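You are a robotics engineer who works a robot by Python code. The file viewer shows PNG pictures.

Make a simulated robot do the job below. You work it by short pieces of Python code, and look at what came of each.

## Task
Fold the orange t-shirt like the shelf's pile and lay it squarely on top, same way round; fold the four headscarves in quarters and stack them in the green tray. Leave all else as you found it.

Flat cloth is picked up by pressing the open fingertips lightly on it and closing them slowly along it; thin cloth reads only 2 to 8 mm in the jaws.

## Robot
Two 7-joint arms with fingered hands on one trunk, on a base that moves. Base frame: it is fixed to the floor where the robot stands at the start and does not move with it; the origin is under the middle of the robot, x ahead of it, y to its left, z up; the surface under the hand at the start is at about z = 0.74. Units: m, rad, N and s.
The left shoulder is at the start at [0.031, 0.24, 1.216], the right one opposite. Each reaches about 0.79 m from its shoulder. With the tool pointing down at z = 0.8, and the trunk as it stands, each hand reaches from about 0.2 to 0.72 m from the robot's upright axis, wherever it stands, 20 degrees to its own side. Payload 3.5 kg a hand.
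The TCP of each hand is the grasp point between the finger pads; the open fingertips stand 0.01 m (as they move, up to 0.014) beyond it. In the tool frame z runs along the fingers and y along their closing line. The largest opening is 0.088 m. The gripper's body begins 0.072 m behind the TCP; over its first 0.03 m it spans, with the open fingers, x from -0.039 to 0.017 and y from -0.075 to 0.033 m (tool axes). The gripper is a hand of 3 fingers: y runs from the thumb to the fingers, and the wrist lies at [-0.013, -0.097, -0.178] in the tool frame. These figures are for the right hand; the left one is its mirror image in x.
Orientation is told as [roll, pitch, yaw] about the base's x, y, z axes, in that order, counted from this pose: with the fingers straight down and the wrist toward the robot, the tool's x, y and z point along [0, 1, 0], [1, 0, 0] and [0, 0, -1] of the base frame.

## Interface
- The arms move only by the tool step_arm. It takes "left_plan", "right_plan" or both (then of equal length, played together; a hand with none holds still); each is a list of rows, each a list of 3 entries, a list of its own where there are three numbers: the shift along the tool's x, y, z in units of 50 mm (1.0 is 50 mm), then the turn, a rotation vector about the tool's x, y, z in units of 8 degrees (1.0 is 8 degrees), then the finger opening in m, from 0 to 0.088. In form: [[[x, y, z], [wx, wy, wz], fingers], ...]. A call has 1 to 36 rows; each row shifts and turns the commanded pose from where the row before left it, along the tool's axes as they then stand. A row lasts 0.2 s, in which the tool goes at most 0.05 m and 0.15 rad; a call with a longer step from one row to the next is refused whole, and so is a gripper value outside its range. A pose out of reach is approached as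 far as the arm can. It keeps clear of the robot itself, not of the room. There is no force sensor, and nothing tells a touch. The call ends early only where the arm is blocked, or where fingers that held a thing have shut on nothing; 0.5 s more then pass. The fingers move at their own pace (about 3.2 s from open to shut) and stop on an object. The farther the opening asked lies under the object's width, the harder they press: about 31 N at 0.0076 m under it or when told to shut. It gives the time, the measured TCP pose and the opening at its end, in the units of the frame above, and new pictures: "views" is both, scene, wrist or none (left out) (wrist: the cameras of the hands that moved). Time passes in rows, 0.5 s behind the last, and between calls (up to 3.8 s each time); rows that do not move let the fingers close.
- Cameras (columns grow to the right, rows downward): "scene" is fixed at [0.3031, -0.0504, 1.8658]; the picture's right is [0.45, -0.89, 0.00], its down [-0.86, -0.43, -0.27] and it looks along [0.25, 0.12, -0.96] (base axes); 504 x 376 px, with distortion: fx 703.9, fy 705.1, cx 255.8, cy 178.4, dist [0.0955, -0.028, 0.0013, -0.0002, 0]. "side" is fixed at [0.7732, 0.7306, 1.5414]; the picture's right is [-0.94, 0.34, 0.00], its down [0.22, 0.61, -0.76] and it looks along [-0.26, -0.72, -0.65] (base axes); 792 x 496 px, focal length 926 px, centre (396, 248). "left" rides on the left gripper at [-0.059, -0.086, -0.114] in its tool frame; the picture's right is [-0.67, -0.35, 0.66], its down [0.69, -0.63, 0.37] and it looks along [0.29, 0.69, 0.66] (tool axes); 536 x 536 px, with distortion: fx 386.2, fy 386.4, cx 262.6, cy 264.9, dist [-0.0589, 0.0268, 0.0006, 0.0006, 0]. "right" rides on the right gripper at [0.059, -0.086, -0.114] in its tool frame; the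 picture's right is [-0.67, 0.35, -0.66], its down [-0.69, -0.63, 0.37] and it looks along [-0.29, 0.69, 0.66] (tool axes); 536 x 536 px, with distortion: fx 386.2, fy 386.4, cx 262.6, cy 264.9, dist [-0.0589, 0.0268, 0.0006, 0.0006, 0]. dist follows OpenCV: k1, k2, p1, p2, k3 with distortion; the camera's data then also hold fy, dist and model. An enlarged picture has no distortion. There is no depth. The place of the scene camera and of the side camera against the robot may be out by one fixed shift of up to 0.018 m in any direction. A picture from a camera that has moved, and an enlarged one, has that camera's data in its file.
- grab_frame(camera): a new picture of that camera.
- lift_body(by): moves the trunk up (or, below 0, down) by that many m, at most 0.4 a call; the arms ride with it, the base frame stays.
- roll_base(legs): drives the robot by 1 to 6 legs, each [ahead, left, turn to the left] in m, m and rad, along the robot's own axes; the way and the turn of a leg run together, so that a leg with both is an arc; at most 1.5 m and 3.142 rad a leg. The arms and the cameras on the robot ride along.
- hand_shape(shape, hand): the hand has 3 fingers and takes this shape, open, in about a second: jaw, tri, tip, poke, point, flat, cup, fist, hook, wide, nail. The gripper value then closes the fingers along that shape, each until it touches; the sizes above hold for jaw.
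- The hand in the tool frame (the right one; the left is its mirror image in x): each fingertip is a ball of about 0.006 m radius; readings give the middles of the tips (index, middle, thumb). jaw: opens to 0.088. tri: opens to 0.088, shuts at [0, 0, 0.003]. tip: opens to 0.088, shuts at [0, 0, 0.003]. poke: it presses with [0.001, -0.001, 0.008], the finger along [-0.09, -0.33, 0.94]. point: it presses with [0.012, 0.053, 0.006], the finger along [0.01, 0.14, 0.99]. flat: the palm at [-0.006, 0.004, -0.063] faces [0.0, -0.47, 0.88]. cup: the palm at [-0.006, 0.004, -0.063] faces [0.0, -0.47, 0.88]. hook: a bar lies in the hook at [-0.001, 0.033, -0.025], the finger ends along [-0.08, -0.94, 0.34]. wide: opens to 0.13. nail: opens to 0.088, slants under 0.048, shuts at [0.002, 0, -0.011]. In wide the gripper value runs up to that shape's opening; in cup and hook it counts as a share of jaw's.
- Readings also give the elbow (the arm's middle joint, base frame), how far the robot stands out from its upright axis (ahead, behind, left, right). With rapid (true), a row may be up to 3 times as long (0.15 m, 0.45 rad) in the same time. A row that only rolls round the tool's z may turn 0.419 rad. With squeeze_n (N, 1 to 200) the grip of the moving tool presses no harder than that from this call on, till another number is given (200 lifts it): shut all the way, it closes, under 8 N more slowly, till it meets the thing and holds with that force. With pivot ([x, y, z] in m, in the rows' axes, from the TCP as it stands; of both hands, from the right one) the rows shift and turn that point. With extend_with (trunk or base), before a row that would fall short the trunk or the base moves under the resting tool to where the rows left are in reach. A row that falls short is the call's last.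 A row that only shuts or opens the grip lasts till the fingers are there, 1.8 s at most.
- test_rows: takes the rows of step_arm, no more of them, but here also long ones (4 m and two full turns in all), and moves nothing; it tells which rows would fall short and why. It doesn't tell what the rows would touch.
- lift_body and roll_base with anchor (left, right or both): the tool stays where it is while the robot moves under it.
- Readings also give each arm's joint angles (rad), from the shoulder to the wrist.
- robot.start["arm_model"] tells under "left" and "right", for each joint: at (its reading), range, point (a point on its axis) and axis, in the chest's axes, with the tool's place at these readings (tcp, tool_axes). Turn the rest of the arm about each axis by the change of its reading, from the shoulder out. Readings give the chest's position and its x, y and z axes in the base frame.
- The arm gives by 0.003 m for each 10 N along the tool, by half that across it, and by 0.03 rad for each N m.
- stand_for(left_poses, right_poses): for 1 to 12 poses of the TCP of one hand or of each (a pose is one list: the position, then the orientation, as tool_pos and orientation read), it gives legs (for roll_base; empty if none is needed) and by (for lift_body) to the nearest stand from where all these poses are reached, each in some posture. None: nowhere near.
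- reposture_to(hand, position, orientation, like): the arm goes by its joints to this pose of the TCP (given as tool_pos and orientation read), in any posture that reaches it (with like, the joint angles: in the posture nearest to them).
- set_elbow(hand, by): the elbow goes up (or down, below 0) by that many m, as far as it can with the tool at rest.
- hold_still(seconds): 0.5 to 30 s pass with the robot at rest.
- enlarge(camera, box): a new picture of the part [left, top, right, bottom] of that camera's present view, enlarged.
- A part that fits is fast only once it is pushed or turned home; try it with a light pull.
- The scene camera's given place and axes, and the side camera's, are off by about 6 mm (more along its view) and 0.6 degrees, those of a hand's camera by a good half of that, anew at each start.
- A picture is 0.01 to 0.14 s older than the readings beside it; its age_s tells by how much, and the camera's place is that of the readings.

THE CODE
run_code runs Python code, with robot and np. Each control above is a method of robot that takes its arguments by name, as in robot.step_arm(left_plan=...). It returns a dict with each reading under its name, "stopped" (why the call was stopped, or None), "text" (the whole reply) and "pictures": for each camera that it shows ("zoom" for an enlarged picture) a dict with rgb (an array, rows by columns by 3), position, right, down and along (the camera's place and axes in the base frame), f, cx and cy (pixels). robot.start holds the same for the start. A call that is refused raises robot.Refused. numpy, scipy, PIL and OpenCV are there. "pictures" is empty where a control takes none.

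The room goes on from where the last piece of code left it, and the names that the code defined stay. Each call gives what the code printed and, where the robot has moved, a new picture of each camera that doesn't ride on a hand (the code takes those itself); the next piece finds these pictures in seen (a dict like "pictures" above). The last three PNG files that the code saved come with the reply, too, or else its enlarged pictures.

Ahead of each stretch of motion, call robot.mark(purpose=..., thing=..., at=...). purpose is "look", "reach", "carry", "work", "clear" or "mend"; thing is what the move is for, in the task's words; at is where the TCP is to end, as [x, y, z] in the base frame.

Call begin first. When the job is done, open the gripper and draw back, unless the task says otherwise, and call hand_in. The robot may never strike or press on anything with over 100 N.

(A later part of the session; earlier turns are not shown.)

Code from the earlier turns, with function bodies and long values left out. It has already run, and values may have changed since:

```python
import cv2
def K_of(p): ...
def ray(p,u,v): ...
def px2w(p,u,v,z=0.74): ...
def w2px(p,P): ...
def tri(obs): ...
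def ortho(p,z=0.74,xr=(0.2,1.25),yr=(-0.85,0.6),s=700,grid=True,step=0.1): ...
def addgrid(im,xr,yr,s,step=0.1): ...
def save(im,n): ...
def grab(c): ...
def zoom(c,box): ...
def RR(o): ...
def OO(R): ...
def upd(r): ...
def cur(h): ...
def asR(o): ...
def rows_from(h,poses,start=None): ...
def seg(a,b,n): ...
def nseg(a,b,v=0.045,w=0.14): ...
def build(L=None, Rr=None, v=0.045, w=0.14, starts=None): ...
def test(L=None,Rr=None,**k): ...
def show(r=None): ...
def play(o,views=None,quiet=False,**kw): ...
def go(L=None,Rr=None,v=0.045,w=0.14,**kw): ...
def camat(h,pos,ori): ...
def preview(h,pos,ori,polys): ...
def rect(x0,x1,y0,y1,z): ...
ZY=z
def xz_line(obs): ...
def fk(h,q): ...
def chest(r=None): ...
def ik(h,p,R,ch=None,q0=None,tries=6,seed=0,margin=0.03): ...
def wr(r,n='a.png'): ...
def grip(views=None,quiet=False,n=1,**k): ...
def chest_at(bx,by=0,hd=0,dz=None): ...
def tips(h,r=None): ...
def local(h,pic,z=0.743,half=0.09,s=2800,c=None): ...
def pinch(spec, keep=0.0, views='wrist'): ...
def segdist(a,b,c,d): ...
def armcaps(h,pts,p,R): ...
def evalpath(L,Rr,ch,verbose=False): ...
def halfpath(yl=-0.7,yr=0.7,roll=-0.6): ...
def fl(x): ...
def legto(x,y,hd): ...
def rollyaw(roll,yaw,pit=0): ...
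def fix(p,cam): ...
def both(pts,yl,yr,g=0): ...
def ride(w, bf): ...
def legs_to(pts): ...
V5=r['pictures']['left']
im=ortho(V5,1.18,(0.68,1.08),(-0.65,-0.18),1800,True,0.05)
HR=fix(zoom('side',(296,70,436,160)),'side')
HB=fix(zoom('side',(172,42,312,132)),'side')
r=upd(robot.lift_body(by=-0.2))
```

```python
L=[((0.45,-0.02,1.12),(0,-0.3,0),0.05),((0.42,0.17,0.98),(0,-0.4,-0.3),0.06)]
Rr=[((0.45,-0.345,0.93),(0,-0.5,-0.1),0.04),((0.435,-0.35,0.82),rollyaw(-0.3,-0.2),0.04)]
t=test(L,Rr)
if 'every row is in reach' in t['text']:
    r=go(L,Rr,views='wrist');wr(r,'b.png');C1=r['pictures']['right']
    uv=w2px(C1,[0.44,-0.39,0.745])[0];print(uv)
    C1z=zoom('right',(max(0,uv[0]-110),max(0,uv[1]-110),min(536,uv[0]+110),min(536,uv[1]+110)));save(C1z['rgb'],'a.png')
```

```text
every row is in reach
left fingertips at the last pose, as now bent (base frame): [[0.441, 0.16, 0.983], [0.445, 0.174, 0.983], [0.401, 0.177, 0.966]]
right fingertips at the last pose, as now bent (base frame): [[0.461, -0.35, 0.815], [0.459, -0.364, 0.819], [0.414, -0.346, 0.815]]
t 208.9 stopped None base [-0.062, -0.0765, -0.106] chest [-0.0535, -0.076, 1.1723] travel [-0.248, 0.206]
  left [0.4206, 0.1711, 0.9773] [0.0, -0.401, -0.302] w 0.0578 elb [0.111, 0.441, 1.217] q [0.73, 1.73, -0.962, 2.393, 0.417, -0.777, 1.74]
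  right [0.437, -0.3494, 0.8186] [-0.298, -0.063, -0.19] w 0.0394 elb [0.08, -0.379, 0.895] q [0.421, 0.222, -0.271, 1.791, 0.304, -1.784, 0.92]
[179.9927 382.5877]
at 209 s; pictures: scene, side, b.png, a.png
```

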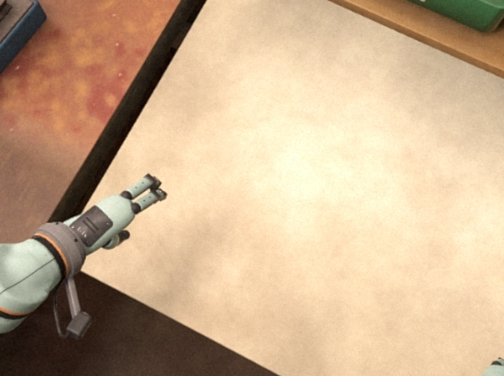

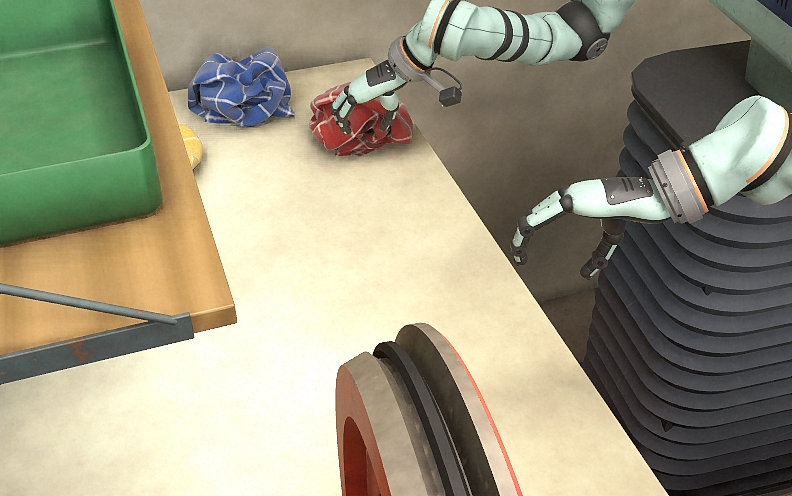

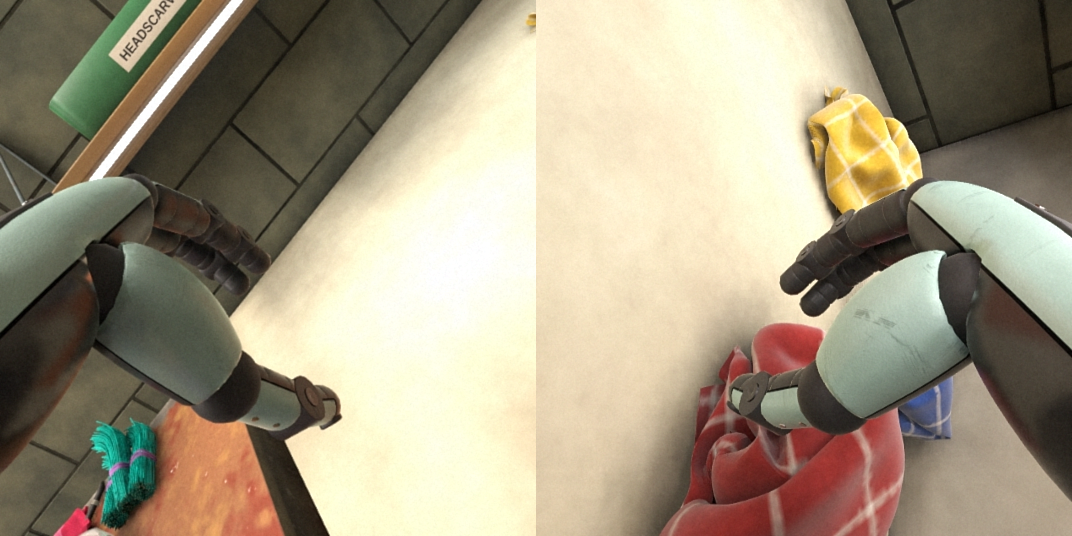

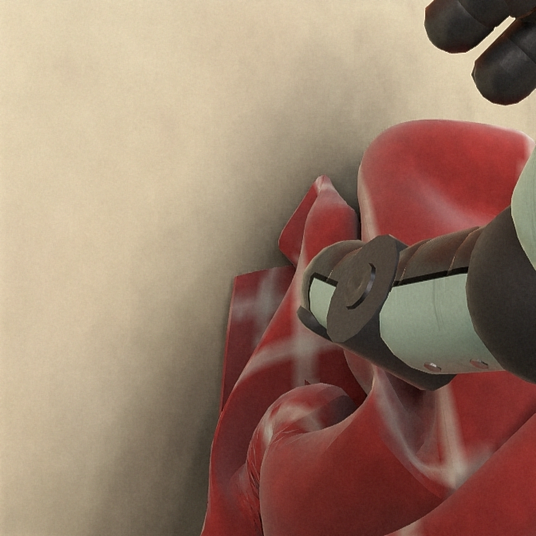

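```python
print(tri([(HR,365,477),(C1z,234,277)]),tri([(HR,228,468),(C1z,322,177)]),tri([(HR,380,405),(C1z,305,345)]))
save(ortho(C1z,0.742,(0.35,0.51),(-0.47,-0.33),4000,True,0.01),'a.png')
save(ortho(HR,0.742,(0.33,0.51),(-0.47,-0.33),4000,True,0.01),'b.png')
```

```text
(array([ 0.437 , -0.3903,  0.735 ]), array([0.0009, 0.0009])) (array([ 0.4721, -0.4051,  0.7366]), array([0.0008, 0.0008])) (array([ 0.4274, -0.4067,  0.7471]), array([0., 0.]))
at 209 s; pictures: a.png, b.png
```

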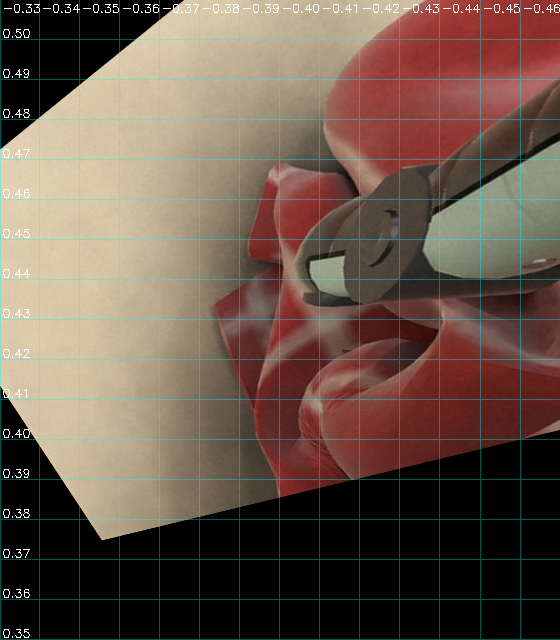

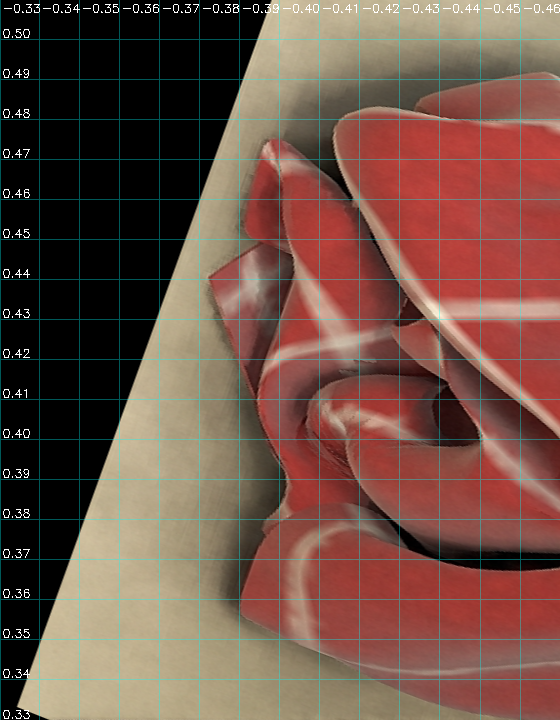

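```python
W=[((0.432,-0.375,0.79),(0,0,-1.6),0.026)]
t=test(Rr=W+[((0.431,-0.391,0.7485),(0,0,-1.75),0.026)])
if 'every row is in reach' in t['text']:
    r=go(Rr=W,views='wrist');i0=r['pictures']['right']['rgb']
    r=pinch({'right':((0.431,-0.391,0.7485),(0,0,-1.75),0.026)},keep=0);print(r['right_fingertips']);i1=r['pictures']['right']['rgb']
    robot.mark(purpose='work',thing="the red headscarf: lift it by its corner to open it",at=[0.5,-0.15,1.3])
    r=go(Rr=[((0.44,-0.36,0.83),(0,0,-1.6),0)],v=0.025,views='wrist');print(r['right_fingertips'])
    save(np.hstack([i0,i1,r['pictures']['right']['rgb']]),'a.png')
    save(zoom('side',(296,60,456,170))['rgb'],'b.png')
```

```text
every row is in reach
right fingertips at the last pose, as now bent (base frame): [[0.431, -0.418, 0.745], [0.417, -0.415, 0.744], [0.436, -0.365, 0.746]]
t 211.6 stopped None base [-0.062, -0.0765, -0.106] chest [-0.0531, -0.0759, 1.1722] travel [-0.248, 0.206]
  left [0.4206, 0.1709, 0.9772] [0.0, -0.401, -0.302] w 0.0578 elb [0.111, 0.441, 1.217] q [0.731, 1.731, -0.962, 2.395, 0.417, -0.778, 1.742]
  right [0.4319, -0.3754, 0.7892] [-0.003, 0.004, -1.597] w 0.0253 elb [0.138, -0.303, 0.919] q [0.634, -0.042, 0.019, 1.358, 0.202, -2.363, 2.368]
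t 215.6 stopped None base [-0.062, -0.0765, -0.106] chest [-0.054, -0.0754, 1.1721] travel [-0.248, 0.206]
  left [0.4205, 0.1713, 0.9776] [0.0, -0.401, -0.302] w 0.0578 elb [0.111, 0.441, 1.216] q [0.733, 1.73, -0.962, 2.393, 0.421, -0.777, 1.738]
  right [0.4308, -0.3914, 0.7509] [-0.002, -0.004, -1.758] w 0.0 elb [0.149, -0.315, 0.925] q [0.67, 0.003, 0.021, 1.162, 0.229, -2.3, 2.552]
[[0.0055, -0.0001, 0.0026], [-0.0094, -0.0032, 0.0032], [-0.0008, 0.0059, 0.0009]]
t 216.9 stopped None base [-0.062, -0.0765, -0.106] chest [-0.0533, -0.0755, 1.1724] travel [-0.248, 0.206]
  left [0.4209, 0.1712, 0.9775] [0.0, -0.401, -0.302] w 0.0578 elb [0.111, 0.441, 1.217] q [0.731, 1.73, -0.962, 2.393, 0.417, -0.778, 1.74]
  right [0.44, -0.3599, 0.8282] [0.002, -0.004, -1.597] w 0.0 elb [0.153, -0.304, 0.93] q [0.695, -0.026, -0.031, 1.4, 0.393, -2.59, 2.531]
[[0.0062, 0.0009, 0.0028], [-0.0091, -0.0062, -0.0006], [-0.0007, 0.0054, -0.0001]]
at 217 s; pictures: scene, side, a.png, b.png
```

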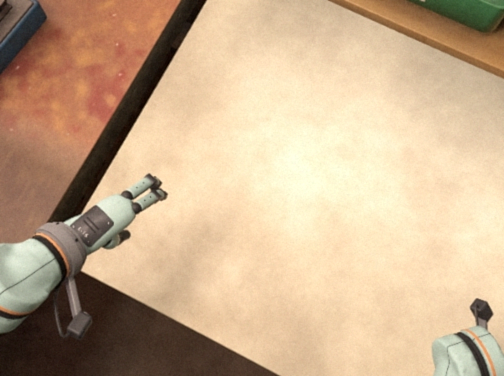

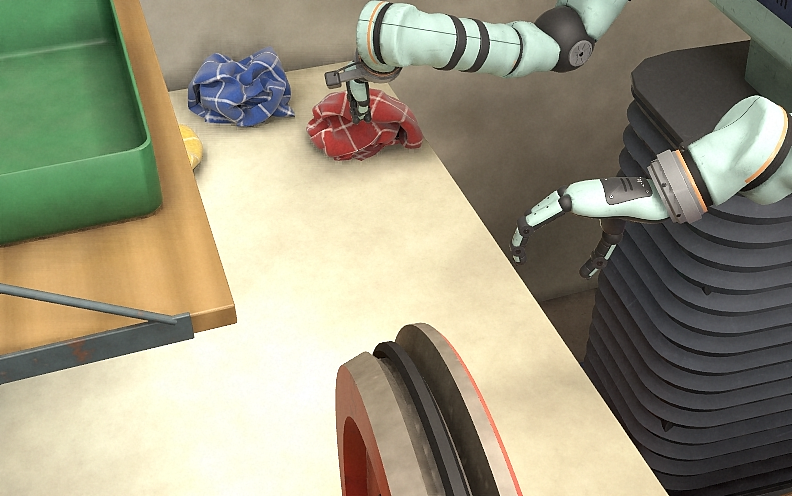

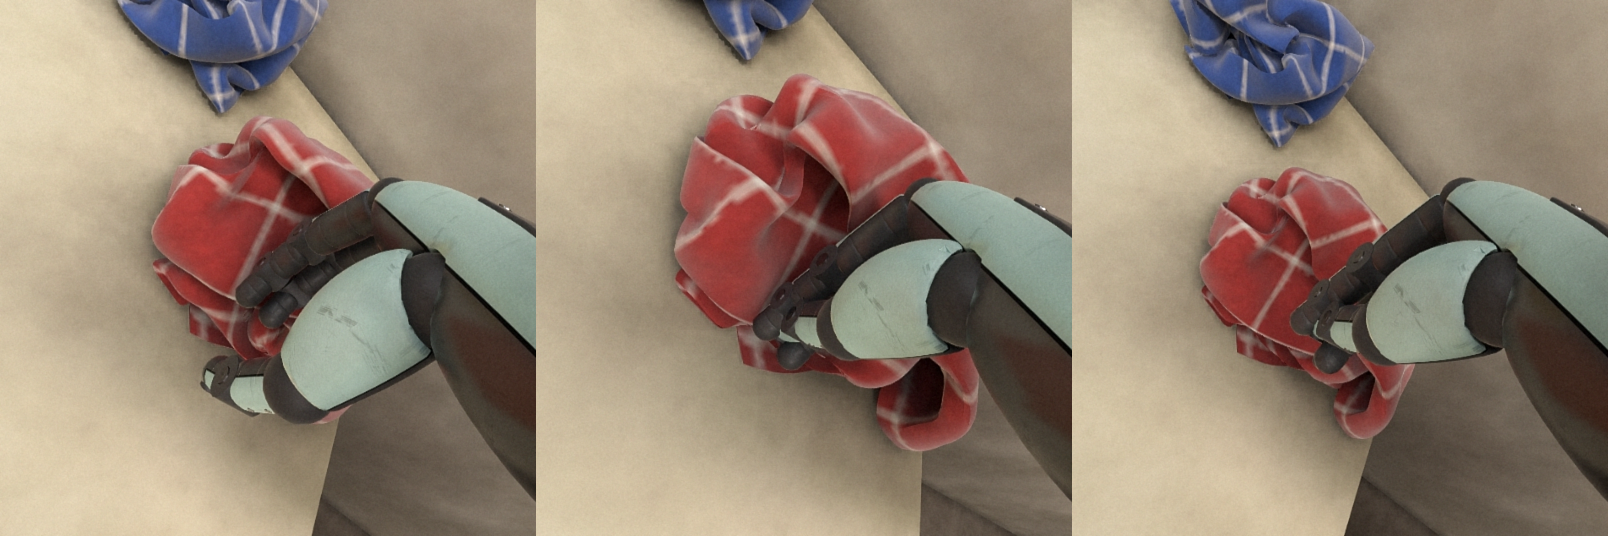

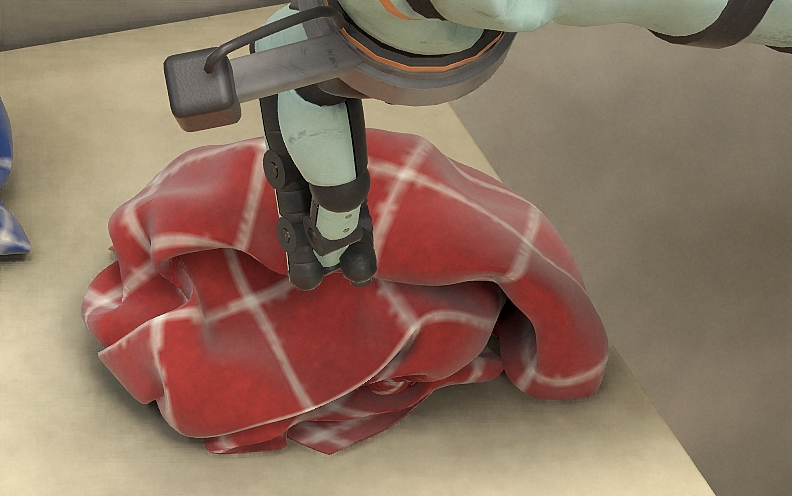

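```python
D1=fix(zoom('side',(296,60,456,170)),'side');C2=grab('right')
print(tri([(D1,248,300),(C2,225,262)]))
C2z=zoom('right',(110,140,370,460));save(C2z['rgb'],'a.png')
for z in (0.79,0.80,0.81,0.82): print(z,px2w(D1,415,170,z),px2w(D1,250,245,z),px2w(D1,510,278,z))
```

```text
(array([ 0.4465, -0.4391,  0.7627]), array([0.0021, 0.0021]))
0.79 [ 0.3818 -0.457   0.79  ] [ 0.4496 -0.4303  0.79  ] [ 0.3746 -0.3816  0.79  ]
0.8 [ 0.3872 -0.4413  0.8   ] [ 0.454  -0.4149  0.8   ] [ 0.38   -0.3669  0.8   ]
0.81 [ 0.3925 -0.4256  0.81  ] [ 0.4584 -0.3996  0.81  ] [ 0.3854 -0.3522  0.81  ]
0.82 [ 0.3978 -0.4098  0.82  ] [ 0.4628 -0.3842  0.82  ] [ 0.3908 -0.3375  0.82  ]
at 217 s; pictures: a.png
```

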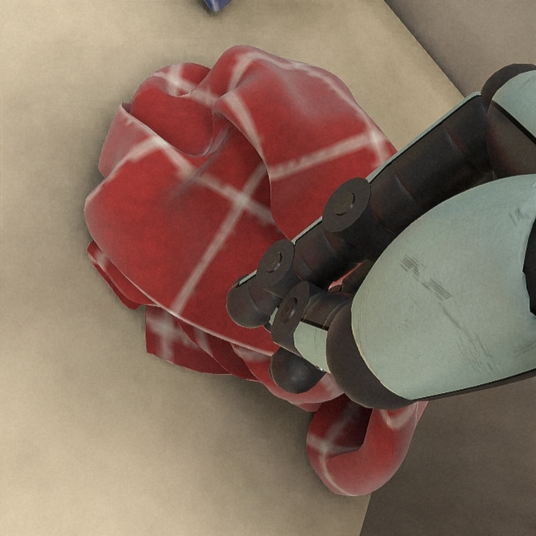

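```python
robot.mark(purpose='mend',thing="the red headscarf: take its top fold",at=[0.42,-0.44,0.765])
a=((0.425,-0.43,0.825),RR((0,0,-1.3)),0.06);b=((0.42,-0.44,0.768),RR((0,0,-1.3)),0.06)
o={'right':seg(cur('right'),a,7)+seg(a,b,3)}
r=play(o,quiet=True);r=grip(right=0,n=2,views='wrist');print(r['right_fingertips']);i1=r['pictures']['right']['rgb']
robot.mark(purpose='work',thing="the red headscarf: lift it so that it hangs open",at=[0.50,-0.12,1.3])
r=go(Rr=[((0.44,-0.41,0.88),(0,0,-1.1),0)],v=0.03,views='wrist');print(r['right_fingertips'])
save(np.hstack([i1,r['pictures']['right']['rgb']]),'a.png')
```

```text
t 223.4 stopped None base [-0.062, -0.0765, -0.106] chest [-0.0534, -0.0762, 1.1718] travel [-0.248, 0.206]
  left [0.4209, 0.1708, 0.9775] [0.0, -0.401, -0.302] w 0.0578 elb [0.111, 0.441, 1.216] q [0.733, 1.731, -0.962, 2.393, 0.419, -0.777, 1.738]
  right [0.4201, -0.4397, 0.7674] [0.0, 0.007, -1.3] w 0.0 elb [0.102, -0.415, 0.915] q [0.501, 0.347, -0.25, 1.506, 0.536, -2.152, 2.192]
[[0.0047, 0.0008, 0.0031], [-0.0094, 0.0019, 0.0029], [0.0003, -0.0105, 0.0027]]
t 224.7 stopped None base [-0.062, -0.0765, -0.106] chest [-0.0532, -0.0758, 1.1721] travel [-0.248, 0.206]
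  left [0.421, 0.1711, 0.9773] [0.0, -0.401, -0.302] w 0.0578 elb [0.111, 0.441, 1.217] q [0.731, 1.731, -0.962, 2.393, 0.417, -0.777, 1.74]
  right [0.4398, -0.4092, 0.8799] [0.0, 0.002, -1.101] w 0.0 elb [0.135, -0.39, 0.926] q [0.611, 0.26, -0.119, 1.728, 0.668, -2.477, 2.033]
[[0.0047, 0.0008, 0.0031], [-0.0097, 0.0009, 0.0033], [0.0003, -0.0105, 0.0027]]
at 225 s; pictures: scene, side, a.png
```

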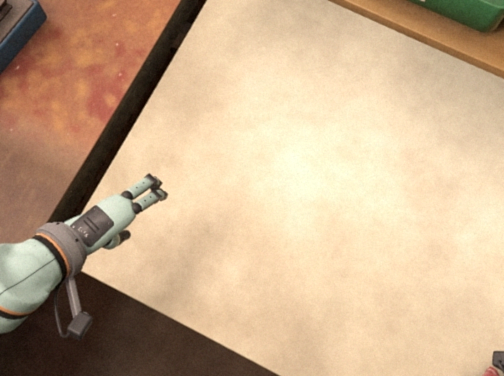

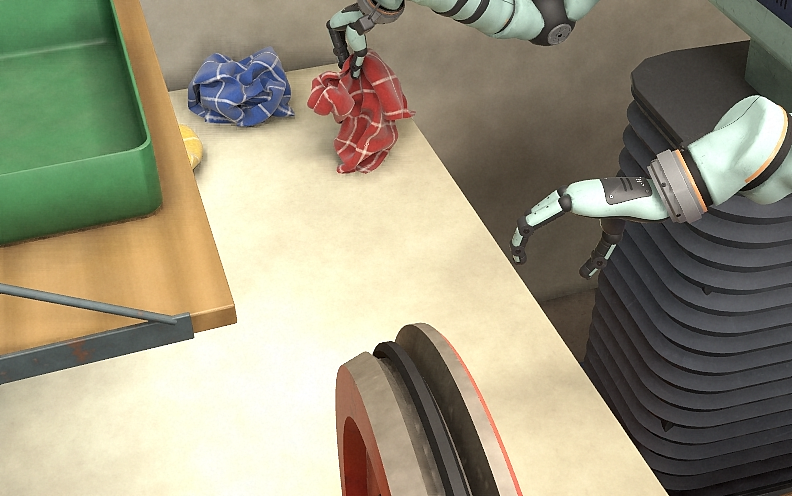

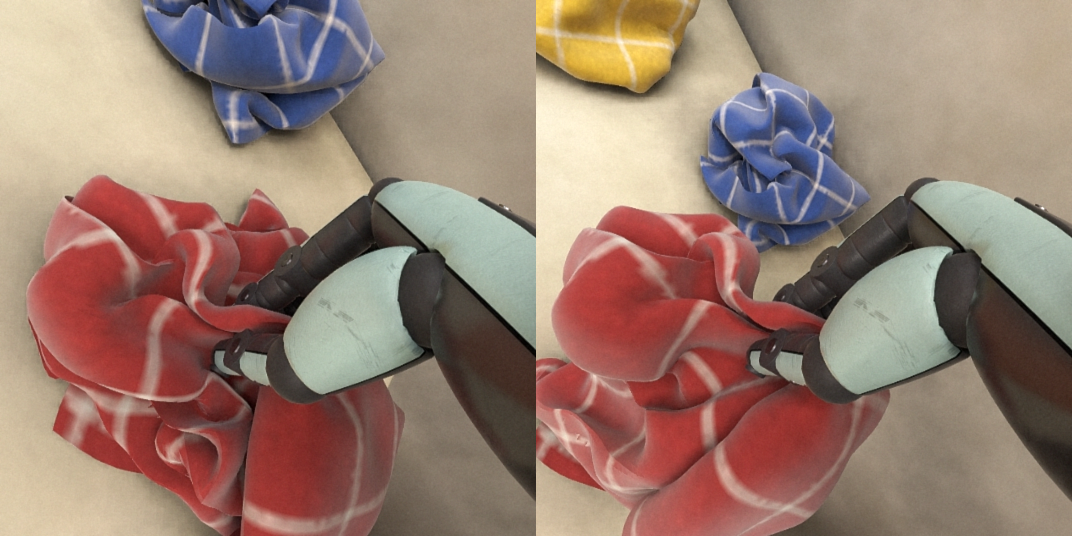

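```python
W=[((0.47,-0.28,1.03),(0,-0.3,-0.6),0),((0.50,-0.12,1.13),(0,-0.6,0.0),0)]
t=test(Rr=W)
if 'every row is in reach' in t['text']:
    r=go(Rr=W,views='wrist');save(np.hstack([grab('left')['rgb'],r['pictures']['right']['rgb']]),'a.png')
    save(zoom('side',(240,0,560,300))['rgb'],'b.png')
```

```text
every row is in reach
right fingertips at the last pose, as now bent (base frame): [[0.501, -0.115, 1.127], [0.501, -0.13, 1.127], [0.491, -0.12, 1.12]]
t 228.2 stopped None base [-0.062, -0.0765, -0.106] chest [-0.0528, -0.0758, 1.1717] travel [-0.248, 0.206]
  left [0.4209, 0.1707, 0.9775] [0.0, -0.401, -0.302] w 0.0578 elb [0.111, 0.441, 1.217] q [0.733, 1.731, -0.962, 2.396, 0.421, -0.778, 1.74]
  right [0.4984, -0.1193, 1.1285] [-0.009, -0.602, 0.005] w 0.0 elb [0.255, -0.364, 1.062] q [1.21, 0.333, -0.675, 1.916, 0.703, -2.03, 1.607]
at 230 s; pictures: scene, side, a.png, b.png
```

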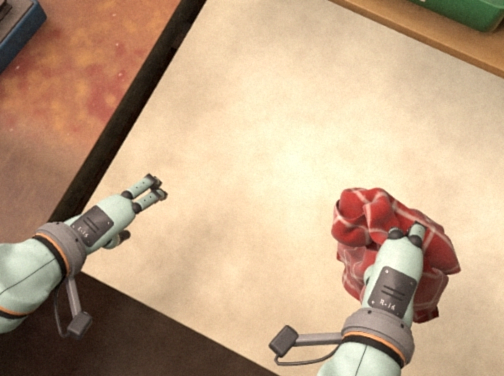

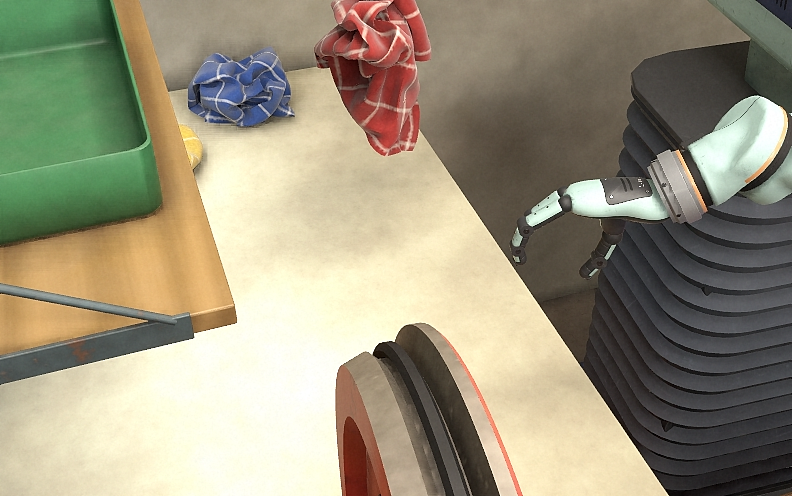

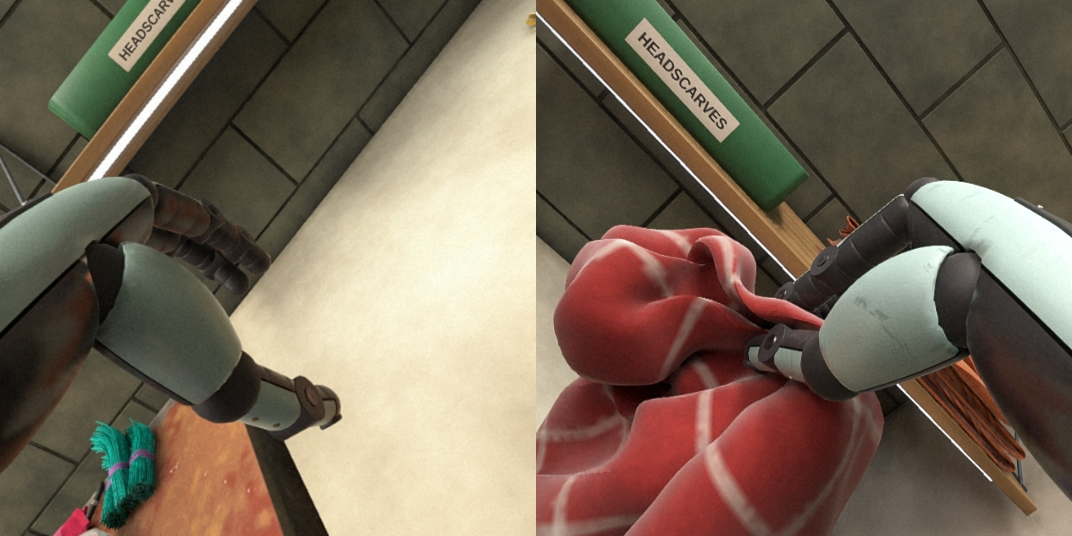

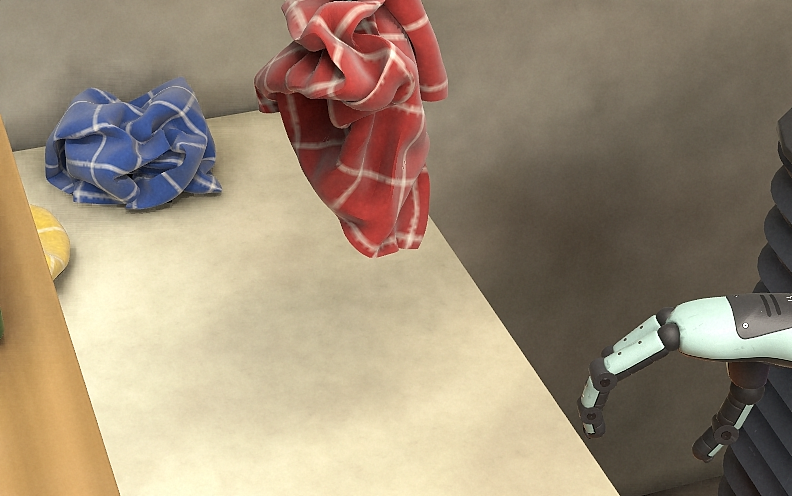

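```python
E1=fix(zoom('side',(330,70,470,170)),'side');save(E1['rgb'],'a.png')
E2=fix(zoom('scene',(310,170,504,340)),'scene');save(E2['rgb'],'b.png')
save(zoom('side',(290,0,470,110))['rgb'],'c.png')
for y in (-0.08,-0.12,-0.16):
    rr=ray(fix(seen['side'],'side'),385,155);o=fix(seen['side'],'side')['position'];print(o+rr*(y-o[1])/rr[1])
```

```text
[ 0.5046 -0.08    0.9557]
[ 0.4908 -0.12    0.9266]
[ 0.4771 -0.16    0.8974]
at 230 s; pictures: a.png, b.png, c.png
```

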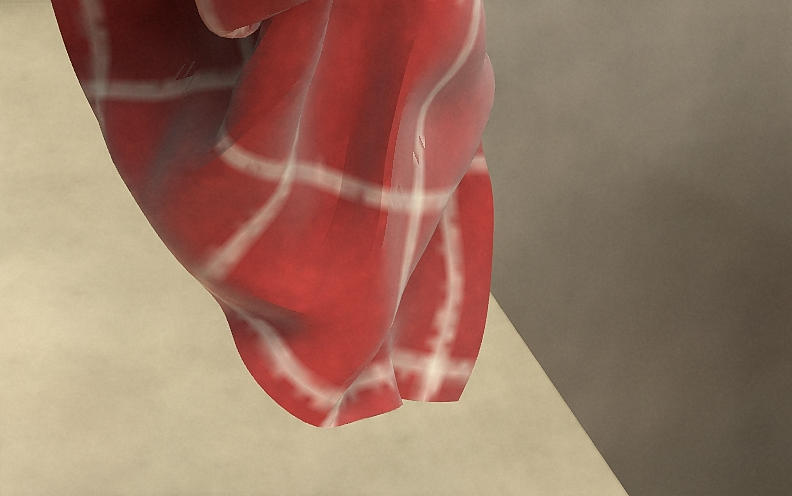

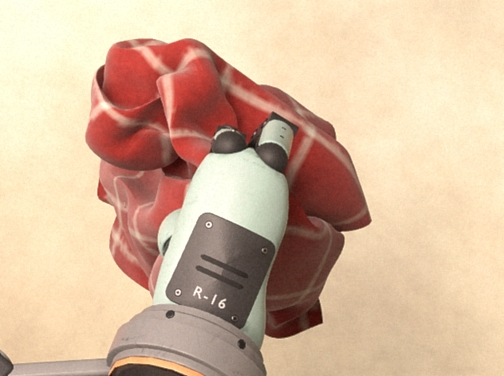

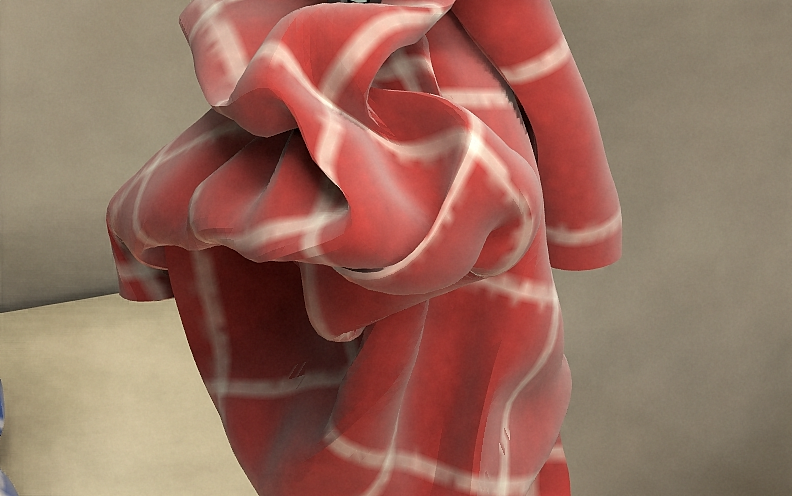

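```python
print(tri([(E1,460,400),(E2,322,323)]))
polys=[[(0.45,-0.15,0.9),(0.52,-0.10,0.92),(0.55,-0.1,1.1),(0.45,-0.15,1.1)]]
cands=[((0.40,0.02,0.90),(0,-0.9,-0.9)),((0.38,0.0,0.88),(0,-1.0,-1.1)),((0.36,-0.04,0.88),(0,-1.0,-0.6)),((0.42,0.02,0.88),(0,-1.0,-1.4))]
ims=[preview('left',p,o,polys) for p,o in cands]
save(np.vstack([np.hstack(ims[:2]),np.hstack(ims[2:])])[::2,::2],'a.png')
for p,o in cands: test([(p,o,0.06)])
```

```text
(array([ 0.4575, -0.2218,  0.875 ]), array([0.0398, 0.0398]))
every row is in reach
left fingertips at the last pose, as now bent (base frame): [[0.411, -0.002, 0.925], [0.424, 0.007, 0.926], [0.387, 0.037, 0.87]]
every row is in reach
left fingertips at the last pose, as now bent (base frame): [[0.386, -0.021, 0.907], [0.399, -0.015, 0.908], [0.372, 0.016, 0.848]]
every row is in reach
left fingertips at the last pose, as now bent (base frame): [[0.375, -0.056, 0.907], [0.384, -0.044, 0.908], [0.346, -0.03, 0.848]]
every row is in reach
left fingertips at the last pose, as now bent (base frame): [[0.419, -0.002, 0.907], [0.434, 0.0, 0.908], [0.417, 0.038, 0.848]]
at 230 s; pictures: scene, side, a.png
```

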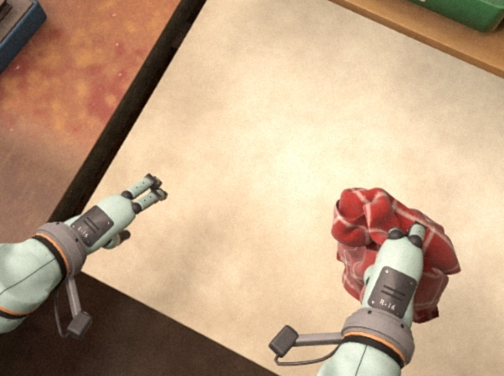

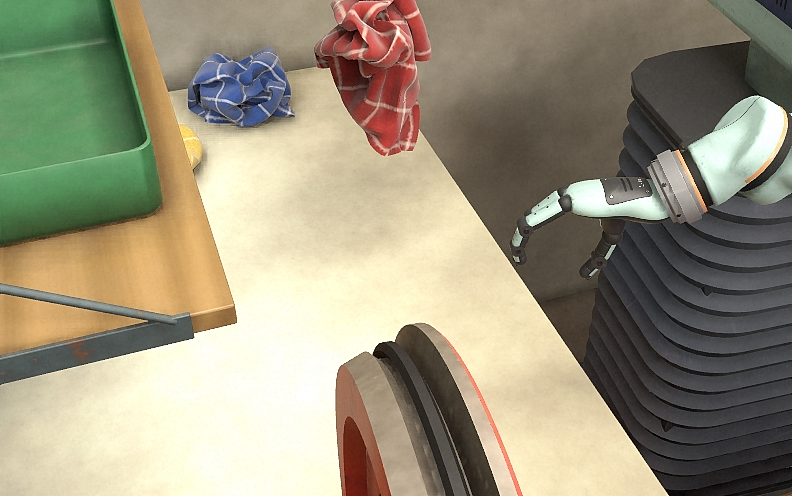

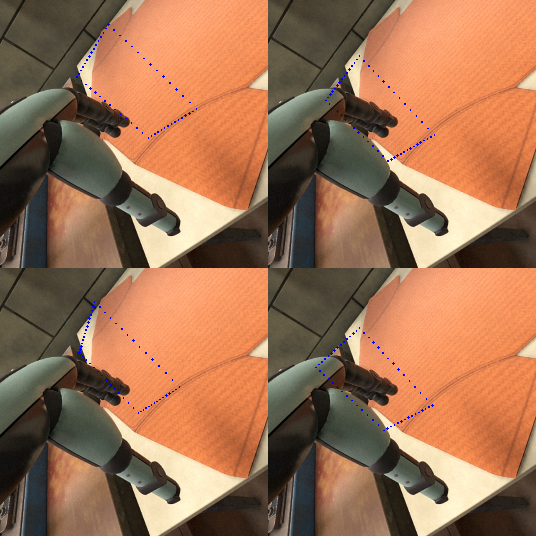

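```python
def frame(zdir,ydir):
    z=np.array(zdir,float);z/=np.linalg.norm(z);y=np.array(ydir,float);y-=z*(y@z);y/=np.linalg.norm(y);return np.stack([np.cross(y,z),y,z],1)
Rg=frame((1,-0.35,0.05),(0,-1,0))
W=[((0.40,0.06,0.95),frame((1,-0.4,-0.5),(0.1,-0.8,0.6)),0.06),((0.375,-0.075,0.925),Rg,0.06)]
t=test(W)
if 'every row is in reach' in t['text']:
    robot.mark(purpose='reach',thing="the red headscarf's hanging corner",at=[0.47,-0.12,0.94])
    r=go(W,views='wrist');F1=r['pictures']['left'];save(F1['rgb'],'a.png')
    E1=fix(zoom('side',(330,70,470,170)),'side');save(E1['rgb'],'b.png')
```

```text
every row is in reach
left fingertips at the last pose, as now bent (base frame): [[0.367, -0.109, 0.919], [0.366, -0.11, 0.934], [0.389, -0.041, 0.925]]
t 233.1 stopped None base [-0.062, -0.0765, -0.106] chest [-0.0525, -0.0765, 1.172] travel [-0.248, 0.206]
  left [0.3752, -0.0751, 0.9254] [1.616, 0.017, -1.904] w 0.0578 elb [0.2, 0.346, 1.021] q [0.73, 0.946, -1.353, 2.149, -1.026, -0.689, 0.611]
  right [0.4987, -0.1195, 1.1285] [-0.007, -0.602, 0.004] w 0.0 elb [0.255, -0.363, 1.062] q [1.21, 0.333, -0.677, 1.915, 0.702, -2.03, 1.609]
at 234 s; pictures: scene, side, a.png, b.png
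```

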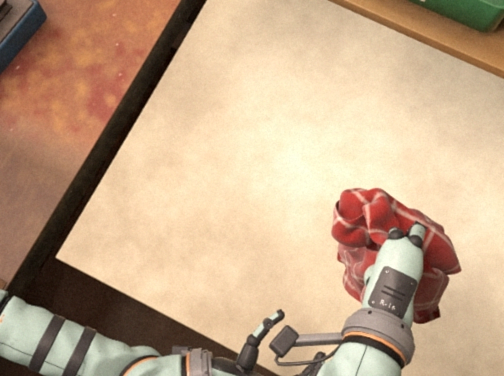

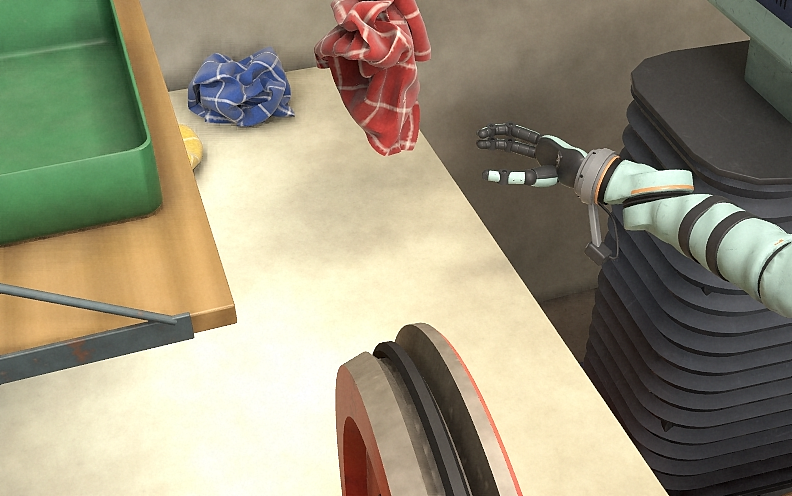

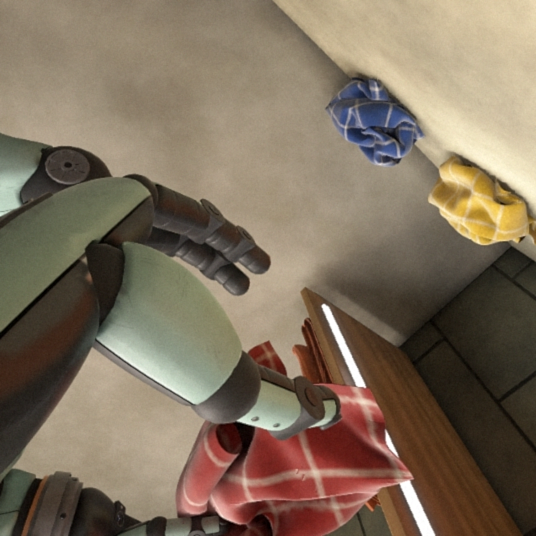

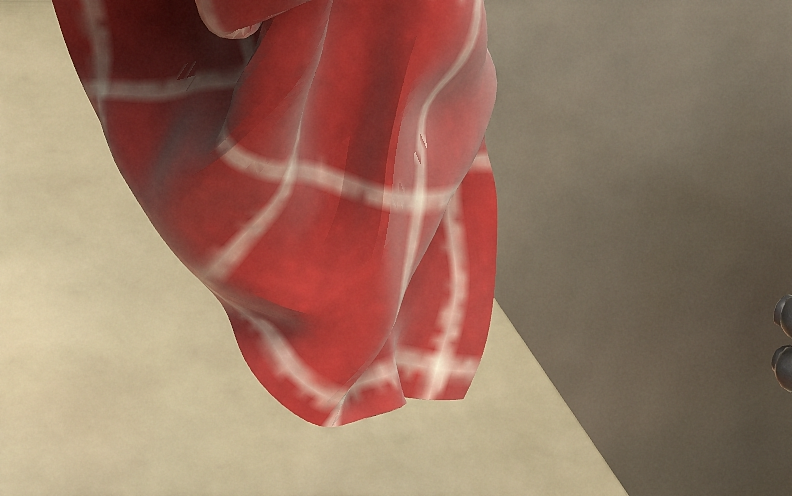

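```python
def epi(im,pto,pfrom,u,v,ts,col=(0,255,0)):
    im=np.ascontiguousarray(im).copy();rr=ray(pfrom,u,v);o=np.array(pfrom['position'])
    for t in ts:
        P=o+rr*t;uv=w2px(pto,P)[0]
        if abs(uv).max()<3000:
            cv2.circle(im,(int(uv[0]),int(uv[1])),2,col,-1)
            if int(round(t*100))%4==0: cv2.putText(im,'%.2f'%t,(int(uv[0])+4,int(uv[1])-3),0,0.4,col,1)
    return im
def along(p,u,v,t): return np.array(p['position'])+ray(p,u,v)*t
F1z=zoom('left',(220,320,436,536))
im=epi(F1z['rgb'],F1z,E1,464,399,np.arange(1.0,1.3,0.01));im=epi(im,F1z,E1,330,427,np.arange(1.0,1.3,0.01),(0,255,255));save(im,'a.png')
for t in (1.08,1.12,1.16,1.2): print(t,along(E1,464,399,t))
```

```text
1.08 [ 0.4595 -0.1087  0.933 ]
1.12 [ 0.4476 -0.1395  0.9104]
1.16 [ 0.4356 -0.1703  0.8879]
1.2 [ 0.4237 -0.2012  0.8653]
at 234 s; pictures: a.png
```

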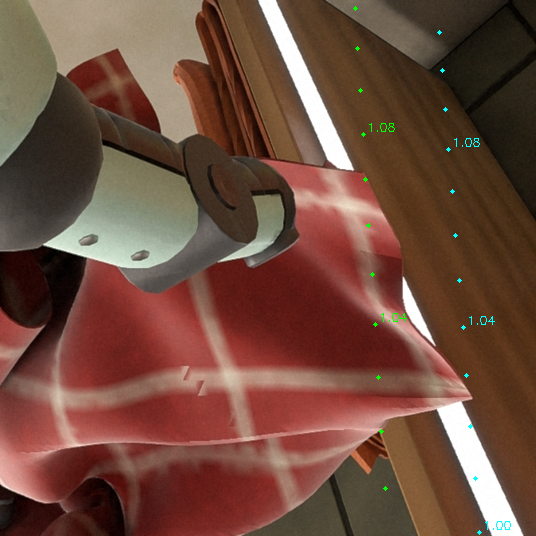

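```python
c0,e=tri([(E1,464,399),(F1z,365,174)]);print(c0,e)
c1,e=tri([(E1,440,365),(F1z,345,203)]);print(c1,e)
c2,e=tri([(E1,330,427),(F1z,471,398)]);print(c2,e)
c3,e=tri([(E1,418,200),(F1z,232,381)]);print(c3,e)
im=F1z['rgb']
for uv,col in [((496,300),(0,255,0)),((488,160),(255,255,0)),((405,398),(0,255,255))]: im=epi(im,F1z,E1,*uv,np.arange(1.0,1.12,0.01),col)
save(im,'a.png')
```

```text
[ 0.4621 -0.1019  0.938 ] [0.0001 0.0001]
[ 0.4673 -0.1035  0.948 ] [0.0005 0.0005]
[ 0.505  -0.0735  0.9583] [0.0002 0.0002]
[ 0.4768 -0.0926  1.0009] [0.0007 0.0007]
at 234 s; pictures: a.png
```

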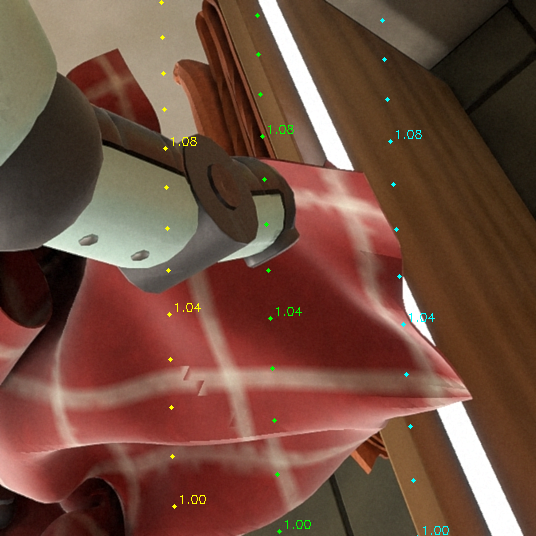

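```python
import inspect
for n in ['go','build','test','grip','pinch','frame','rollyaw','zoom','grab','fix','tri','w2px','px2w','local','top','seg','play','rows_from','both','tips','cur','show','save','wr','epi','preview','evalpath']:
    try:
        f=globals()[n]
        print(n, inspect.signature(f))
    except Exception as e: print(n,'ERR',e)
show()
pl=grab('left'); pr=grab('right'); ps=grab('side'); pc=grab('scene')
print(type(pl), pl.keys() if hasattr(pl,'keys') else None)
save(pl['rgb'],'l.png'); save(ps['rgb'],'s.png'); save(pc['rgb'],'c.png')
```

```text
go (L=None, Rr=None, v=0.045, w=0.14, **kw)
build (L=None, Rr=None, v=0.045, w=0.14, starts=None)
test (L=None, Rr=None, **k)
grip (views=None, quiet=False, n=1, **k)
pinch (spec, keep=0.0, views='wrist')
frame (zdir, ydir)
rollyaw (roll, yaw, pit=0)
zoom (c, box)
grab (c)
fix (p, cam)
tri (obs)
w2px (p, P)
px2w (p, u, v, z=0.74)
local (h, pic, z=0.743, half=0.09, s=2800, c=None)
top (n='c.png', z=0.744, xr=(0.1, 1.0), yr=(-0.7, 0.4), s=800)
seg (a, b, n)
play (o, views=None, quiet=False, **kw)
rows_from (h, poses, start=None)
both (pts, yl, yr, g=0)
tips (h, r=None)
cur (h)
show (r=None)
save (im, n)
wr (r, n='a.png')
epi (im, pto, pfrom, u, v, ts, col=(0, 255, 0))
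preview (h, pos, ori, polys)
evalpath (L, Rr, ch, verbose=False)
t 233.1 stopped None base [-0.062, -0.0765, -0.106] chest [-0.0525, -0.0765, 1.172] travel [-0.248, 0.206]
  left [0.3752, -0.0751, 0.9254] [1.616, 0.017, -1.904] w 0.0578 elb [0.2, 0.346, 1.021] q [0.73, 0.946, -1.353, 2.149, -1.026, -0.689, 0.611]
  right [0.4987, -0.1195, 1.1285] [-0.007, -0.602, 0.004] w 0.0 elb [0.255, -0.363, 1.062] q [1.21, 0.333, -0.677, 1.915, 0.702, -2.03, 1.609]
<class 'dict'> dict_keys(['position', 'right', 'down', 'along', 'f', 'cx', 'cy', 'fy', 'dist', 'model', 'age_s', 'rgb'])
at 234 s; pictures: l.png, s.png, c.png
```

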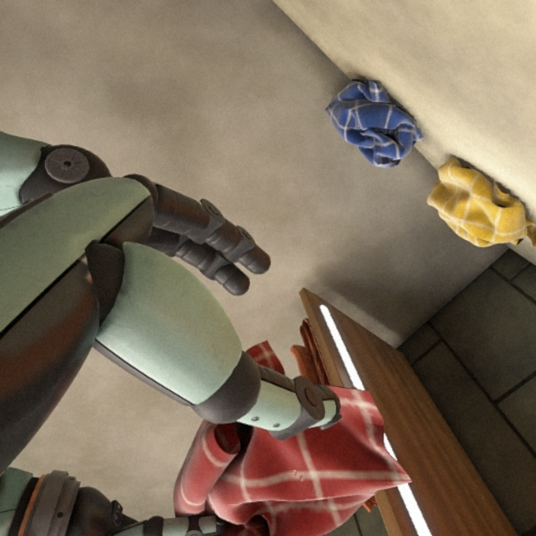

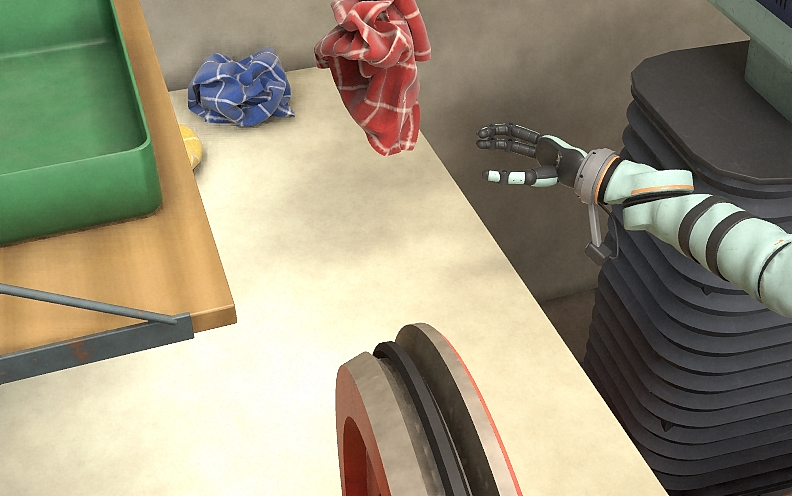

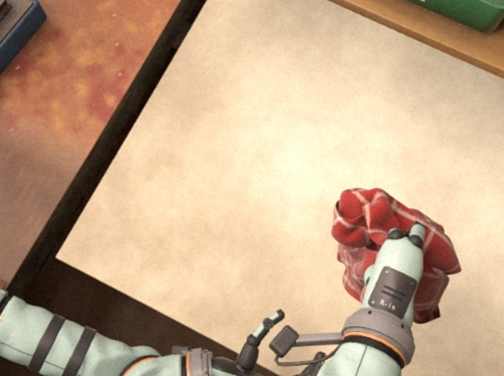

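```python
from PIL import Image, ImageDraw
zl=zoom('left',[260,340,460,536]); zs=zoom('side',[320,70,460,180])
zsf=fix(zs,'side')
def mark(p,pts,name):
    im=Image.fromarray(p['rgb']).copy(); d=ImageDraw.Draw(im)
    for P in pts:
        u,v=w2px(p,np.array(P))[:2]; d.ellipse([u-4,v-4,u+4,v+4],outline=(0,255,0),width=2)
    im.save(name)
pts=[(0.462,-0.102,0.938),(0.467,-0.1035,0.948),(0.474,-0.098,0.955),(0.505,-0.0735,0.958)]
mark(zl,pts,'a.png'); mark(zsf,pts,'b.png')
print(tips('right')); print(cur('left'))
```

```text
Traceback (most recent call last):
  File "code87", line 10, in <module>
    mark(zl,pts,'a.png'); mark(zsf,pts,'b.png')
    ~~~~^^^^^^^^^^^^^^^^
  File "code87", line 7, in mark
    u,v=w2px(p,np.array(P))[:2]; d.ellipse([u-4,v-4,u+4,v+4],outline=(0,255,0),width=2)
    ^^^
ValueError: not enough values to unpack (expected 2, got 1)
at 234 s; pictures: 323_zoom.png, 324_zoom.png
```

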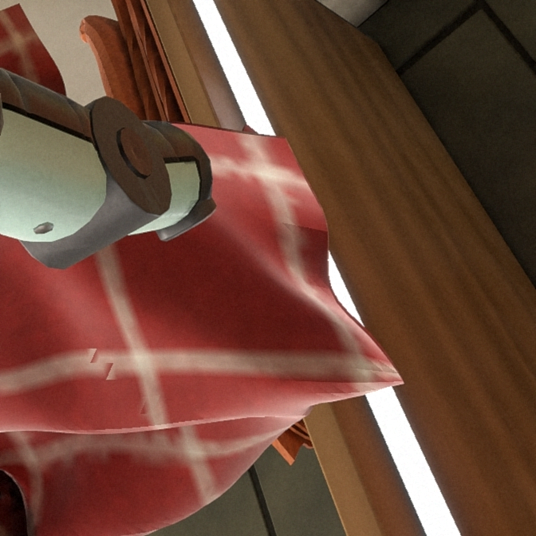

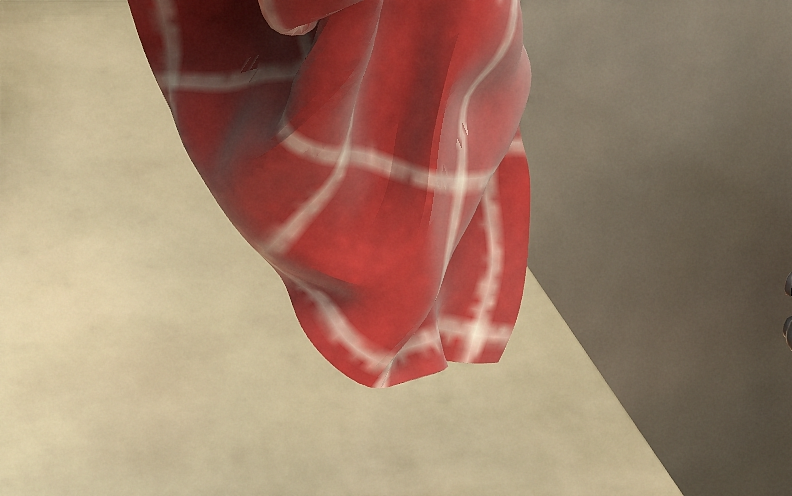

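```python
def mark(p,pts,name=None,col=(0,255,0),im=None):
    im=im or Image.fromarray(p['rgb']).copy(); d=ImageDraw.Draw(im)
    for u,v in w2px(p,np.array(pts,float)):
        d.ellipse([u-4,v-4,u+4,v+4],outline=col,width=2)
    if name: im.save(name)
    return im
pts=[(0.462,-0.102,0.938),(0.467,-0.1035,0.948),(0.474,-0.098,0.955),(0.505,-0.0735,0.958)]
mark(zl,pts,'a.png'); mark(zsf,pts,'b.png')
print(tips('right')); print(cur('left'))
for el,az in [(0.5,0.1),(0.35,0.1),(0.5,-0.1),(0.35,-0.1),(0.2,0.0)]:
    z=np.array([np.cos(el)*np.cos(az),np.cos(el)*np.sin(az),np.sin(el)])
    Rg=frame(z,(0,-1,0)); T=np.array([0.474,-0.098,0.957])
    print(el,az); test([(T-0.045*z,Rg,0.058),(T,Rg,0.058)],None)
```

```text
[[ 0.5016 -0.1137  1.1273]
 [ 0.5005 -0.1293  1.1268]
 [ 0.4908 -0.1177  1.1197]]
(array([ 0.3752, -0.0751,  0.9254]), array([[-0.0483, -0.327 ,  0.9438],
       [-0.0013, -0.9449, -0.3275],
       [ 0.9988, -0.017 ,  0.0452]]), 0.0578)
0.5 0.1
every row is in reach
left fingertips at the last pose, as now bent (base frame): [[0.482, -0.132, 0.955], [0.475, -0.133, 0.968], [0.474, -0.061, 0.956]]
0.35 0.1
every row is in reach
left fingertips at the last pose, as now bent (base frame): [[0.482, -0.132, 0.954], [0.477, -0.133, 0.968], [0.473, -0.062, 0.956]]
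0.5 -0.1
every row is in reach
left fingertips at the last pose, as now bent (base frame): [[0.477, -0.133, 0.952], [0.47, -0.134, 0.965], [0.479, -0.062, 0.959]]
0.35 -0.1
every row is in reach
left fingertips at the last pose, as now bent (base frame): [[0.476, -0.133, 0.952], [0.471, -0.134, 0.966], [0.479, -0.062, 0.958]]
0.2 0.0
every row is in reach
left fingertips at the last pose, as now bent (base frame): [[0.478, -0.133, 0.952], [0.475, -0.134, 0.967], [0.476, -0.062, 0.957]]
at 234 s; pictures: scene, side, a.png, b.png
```

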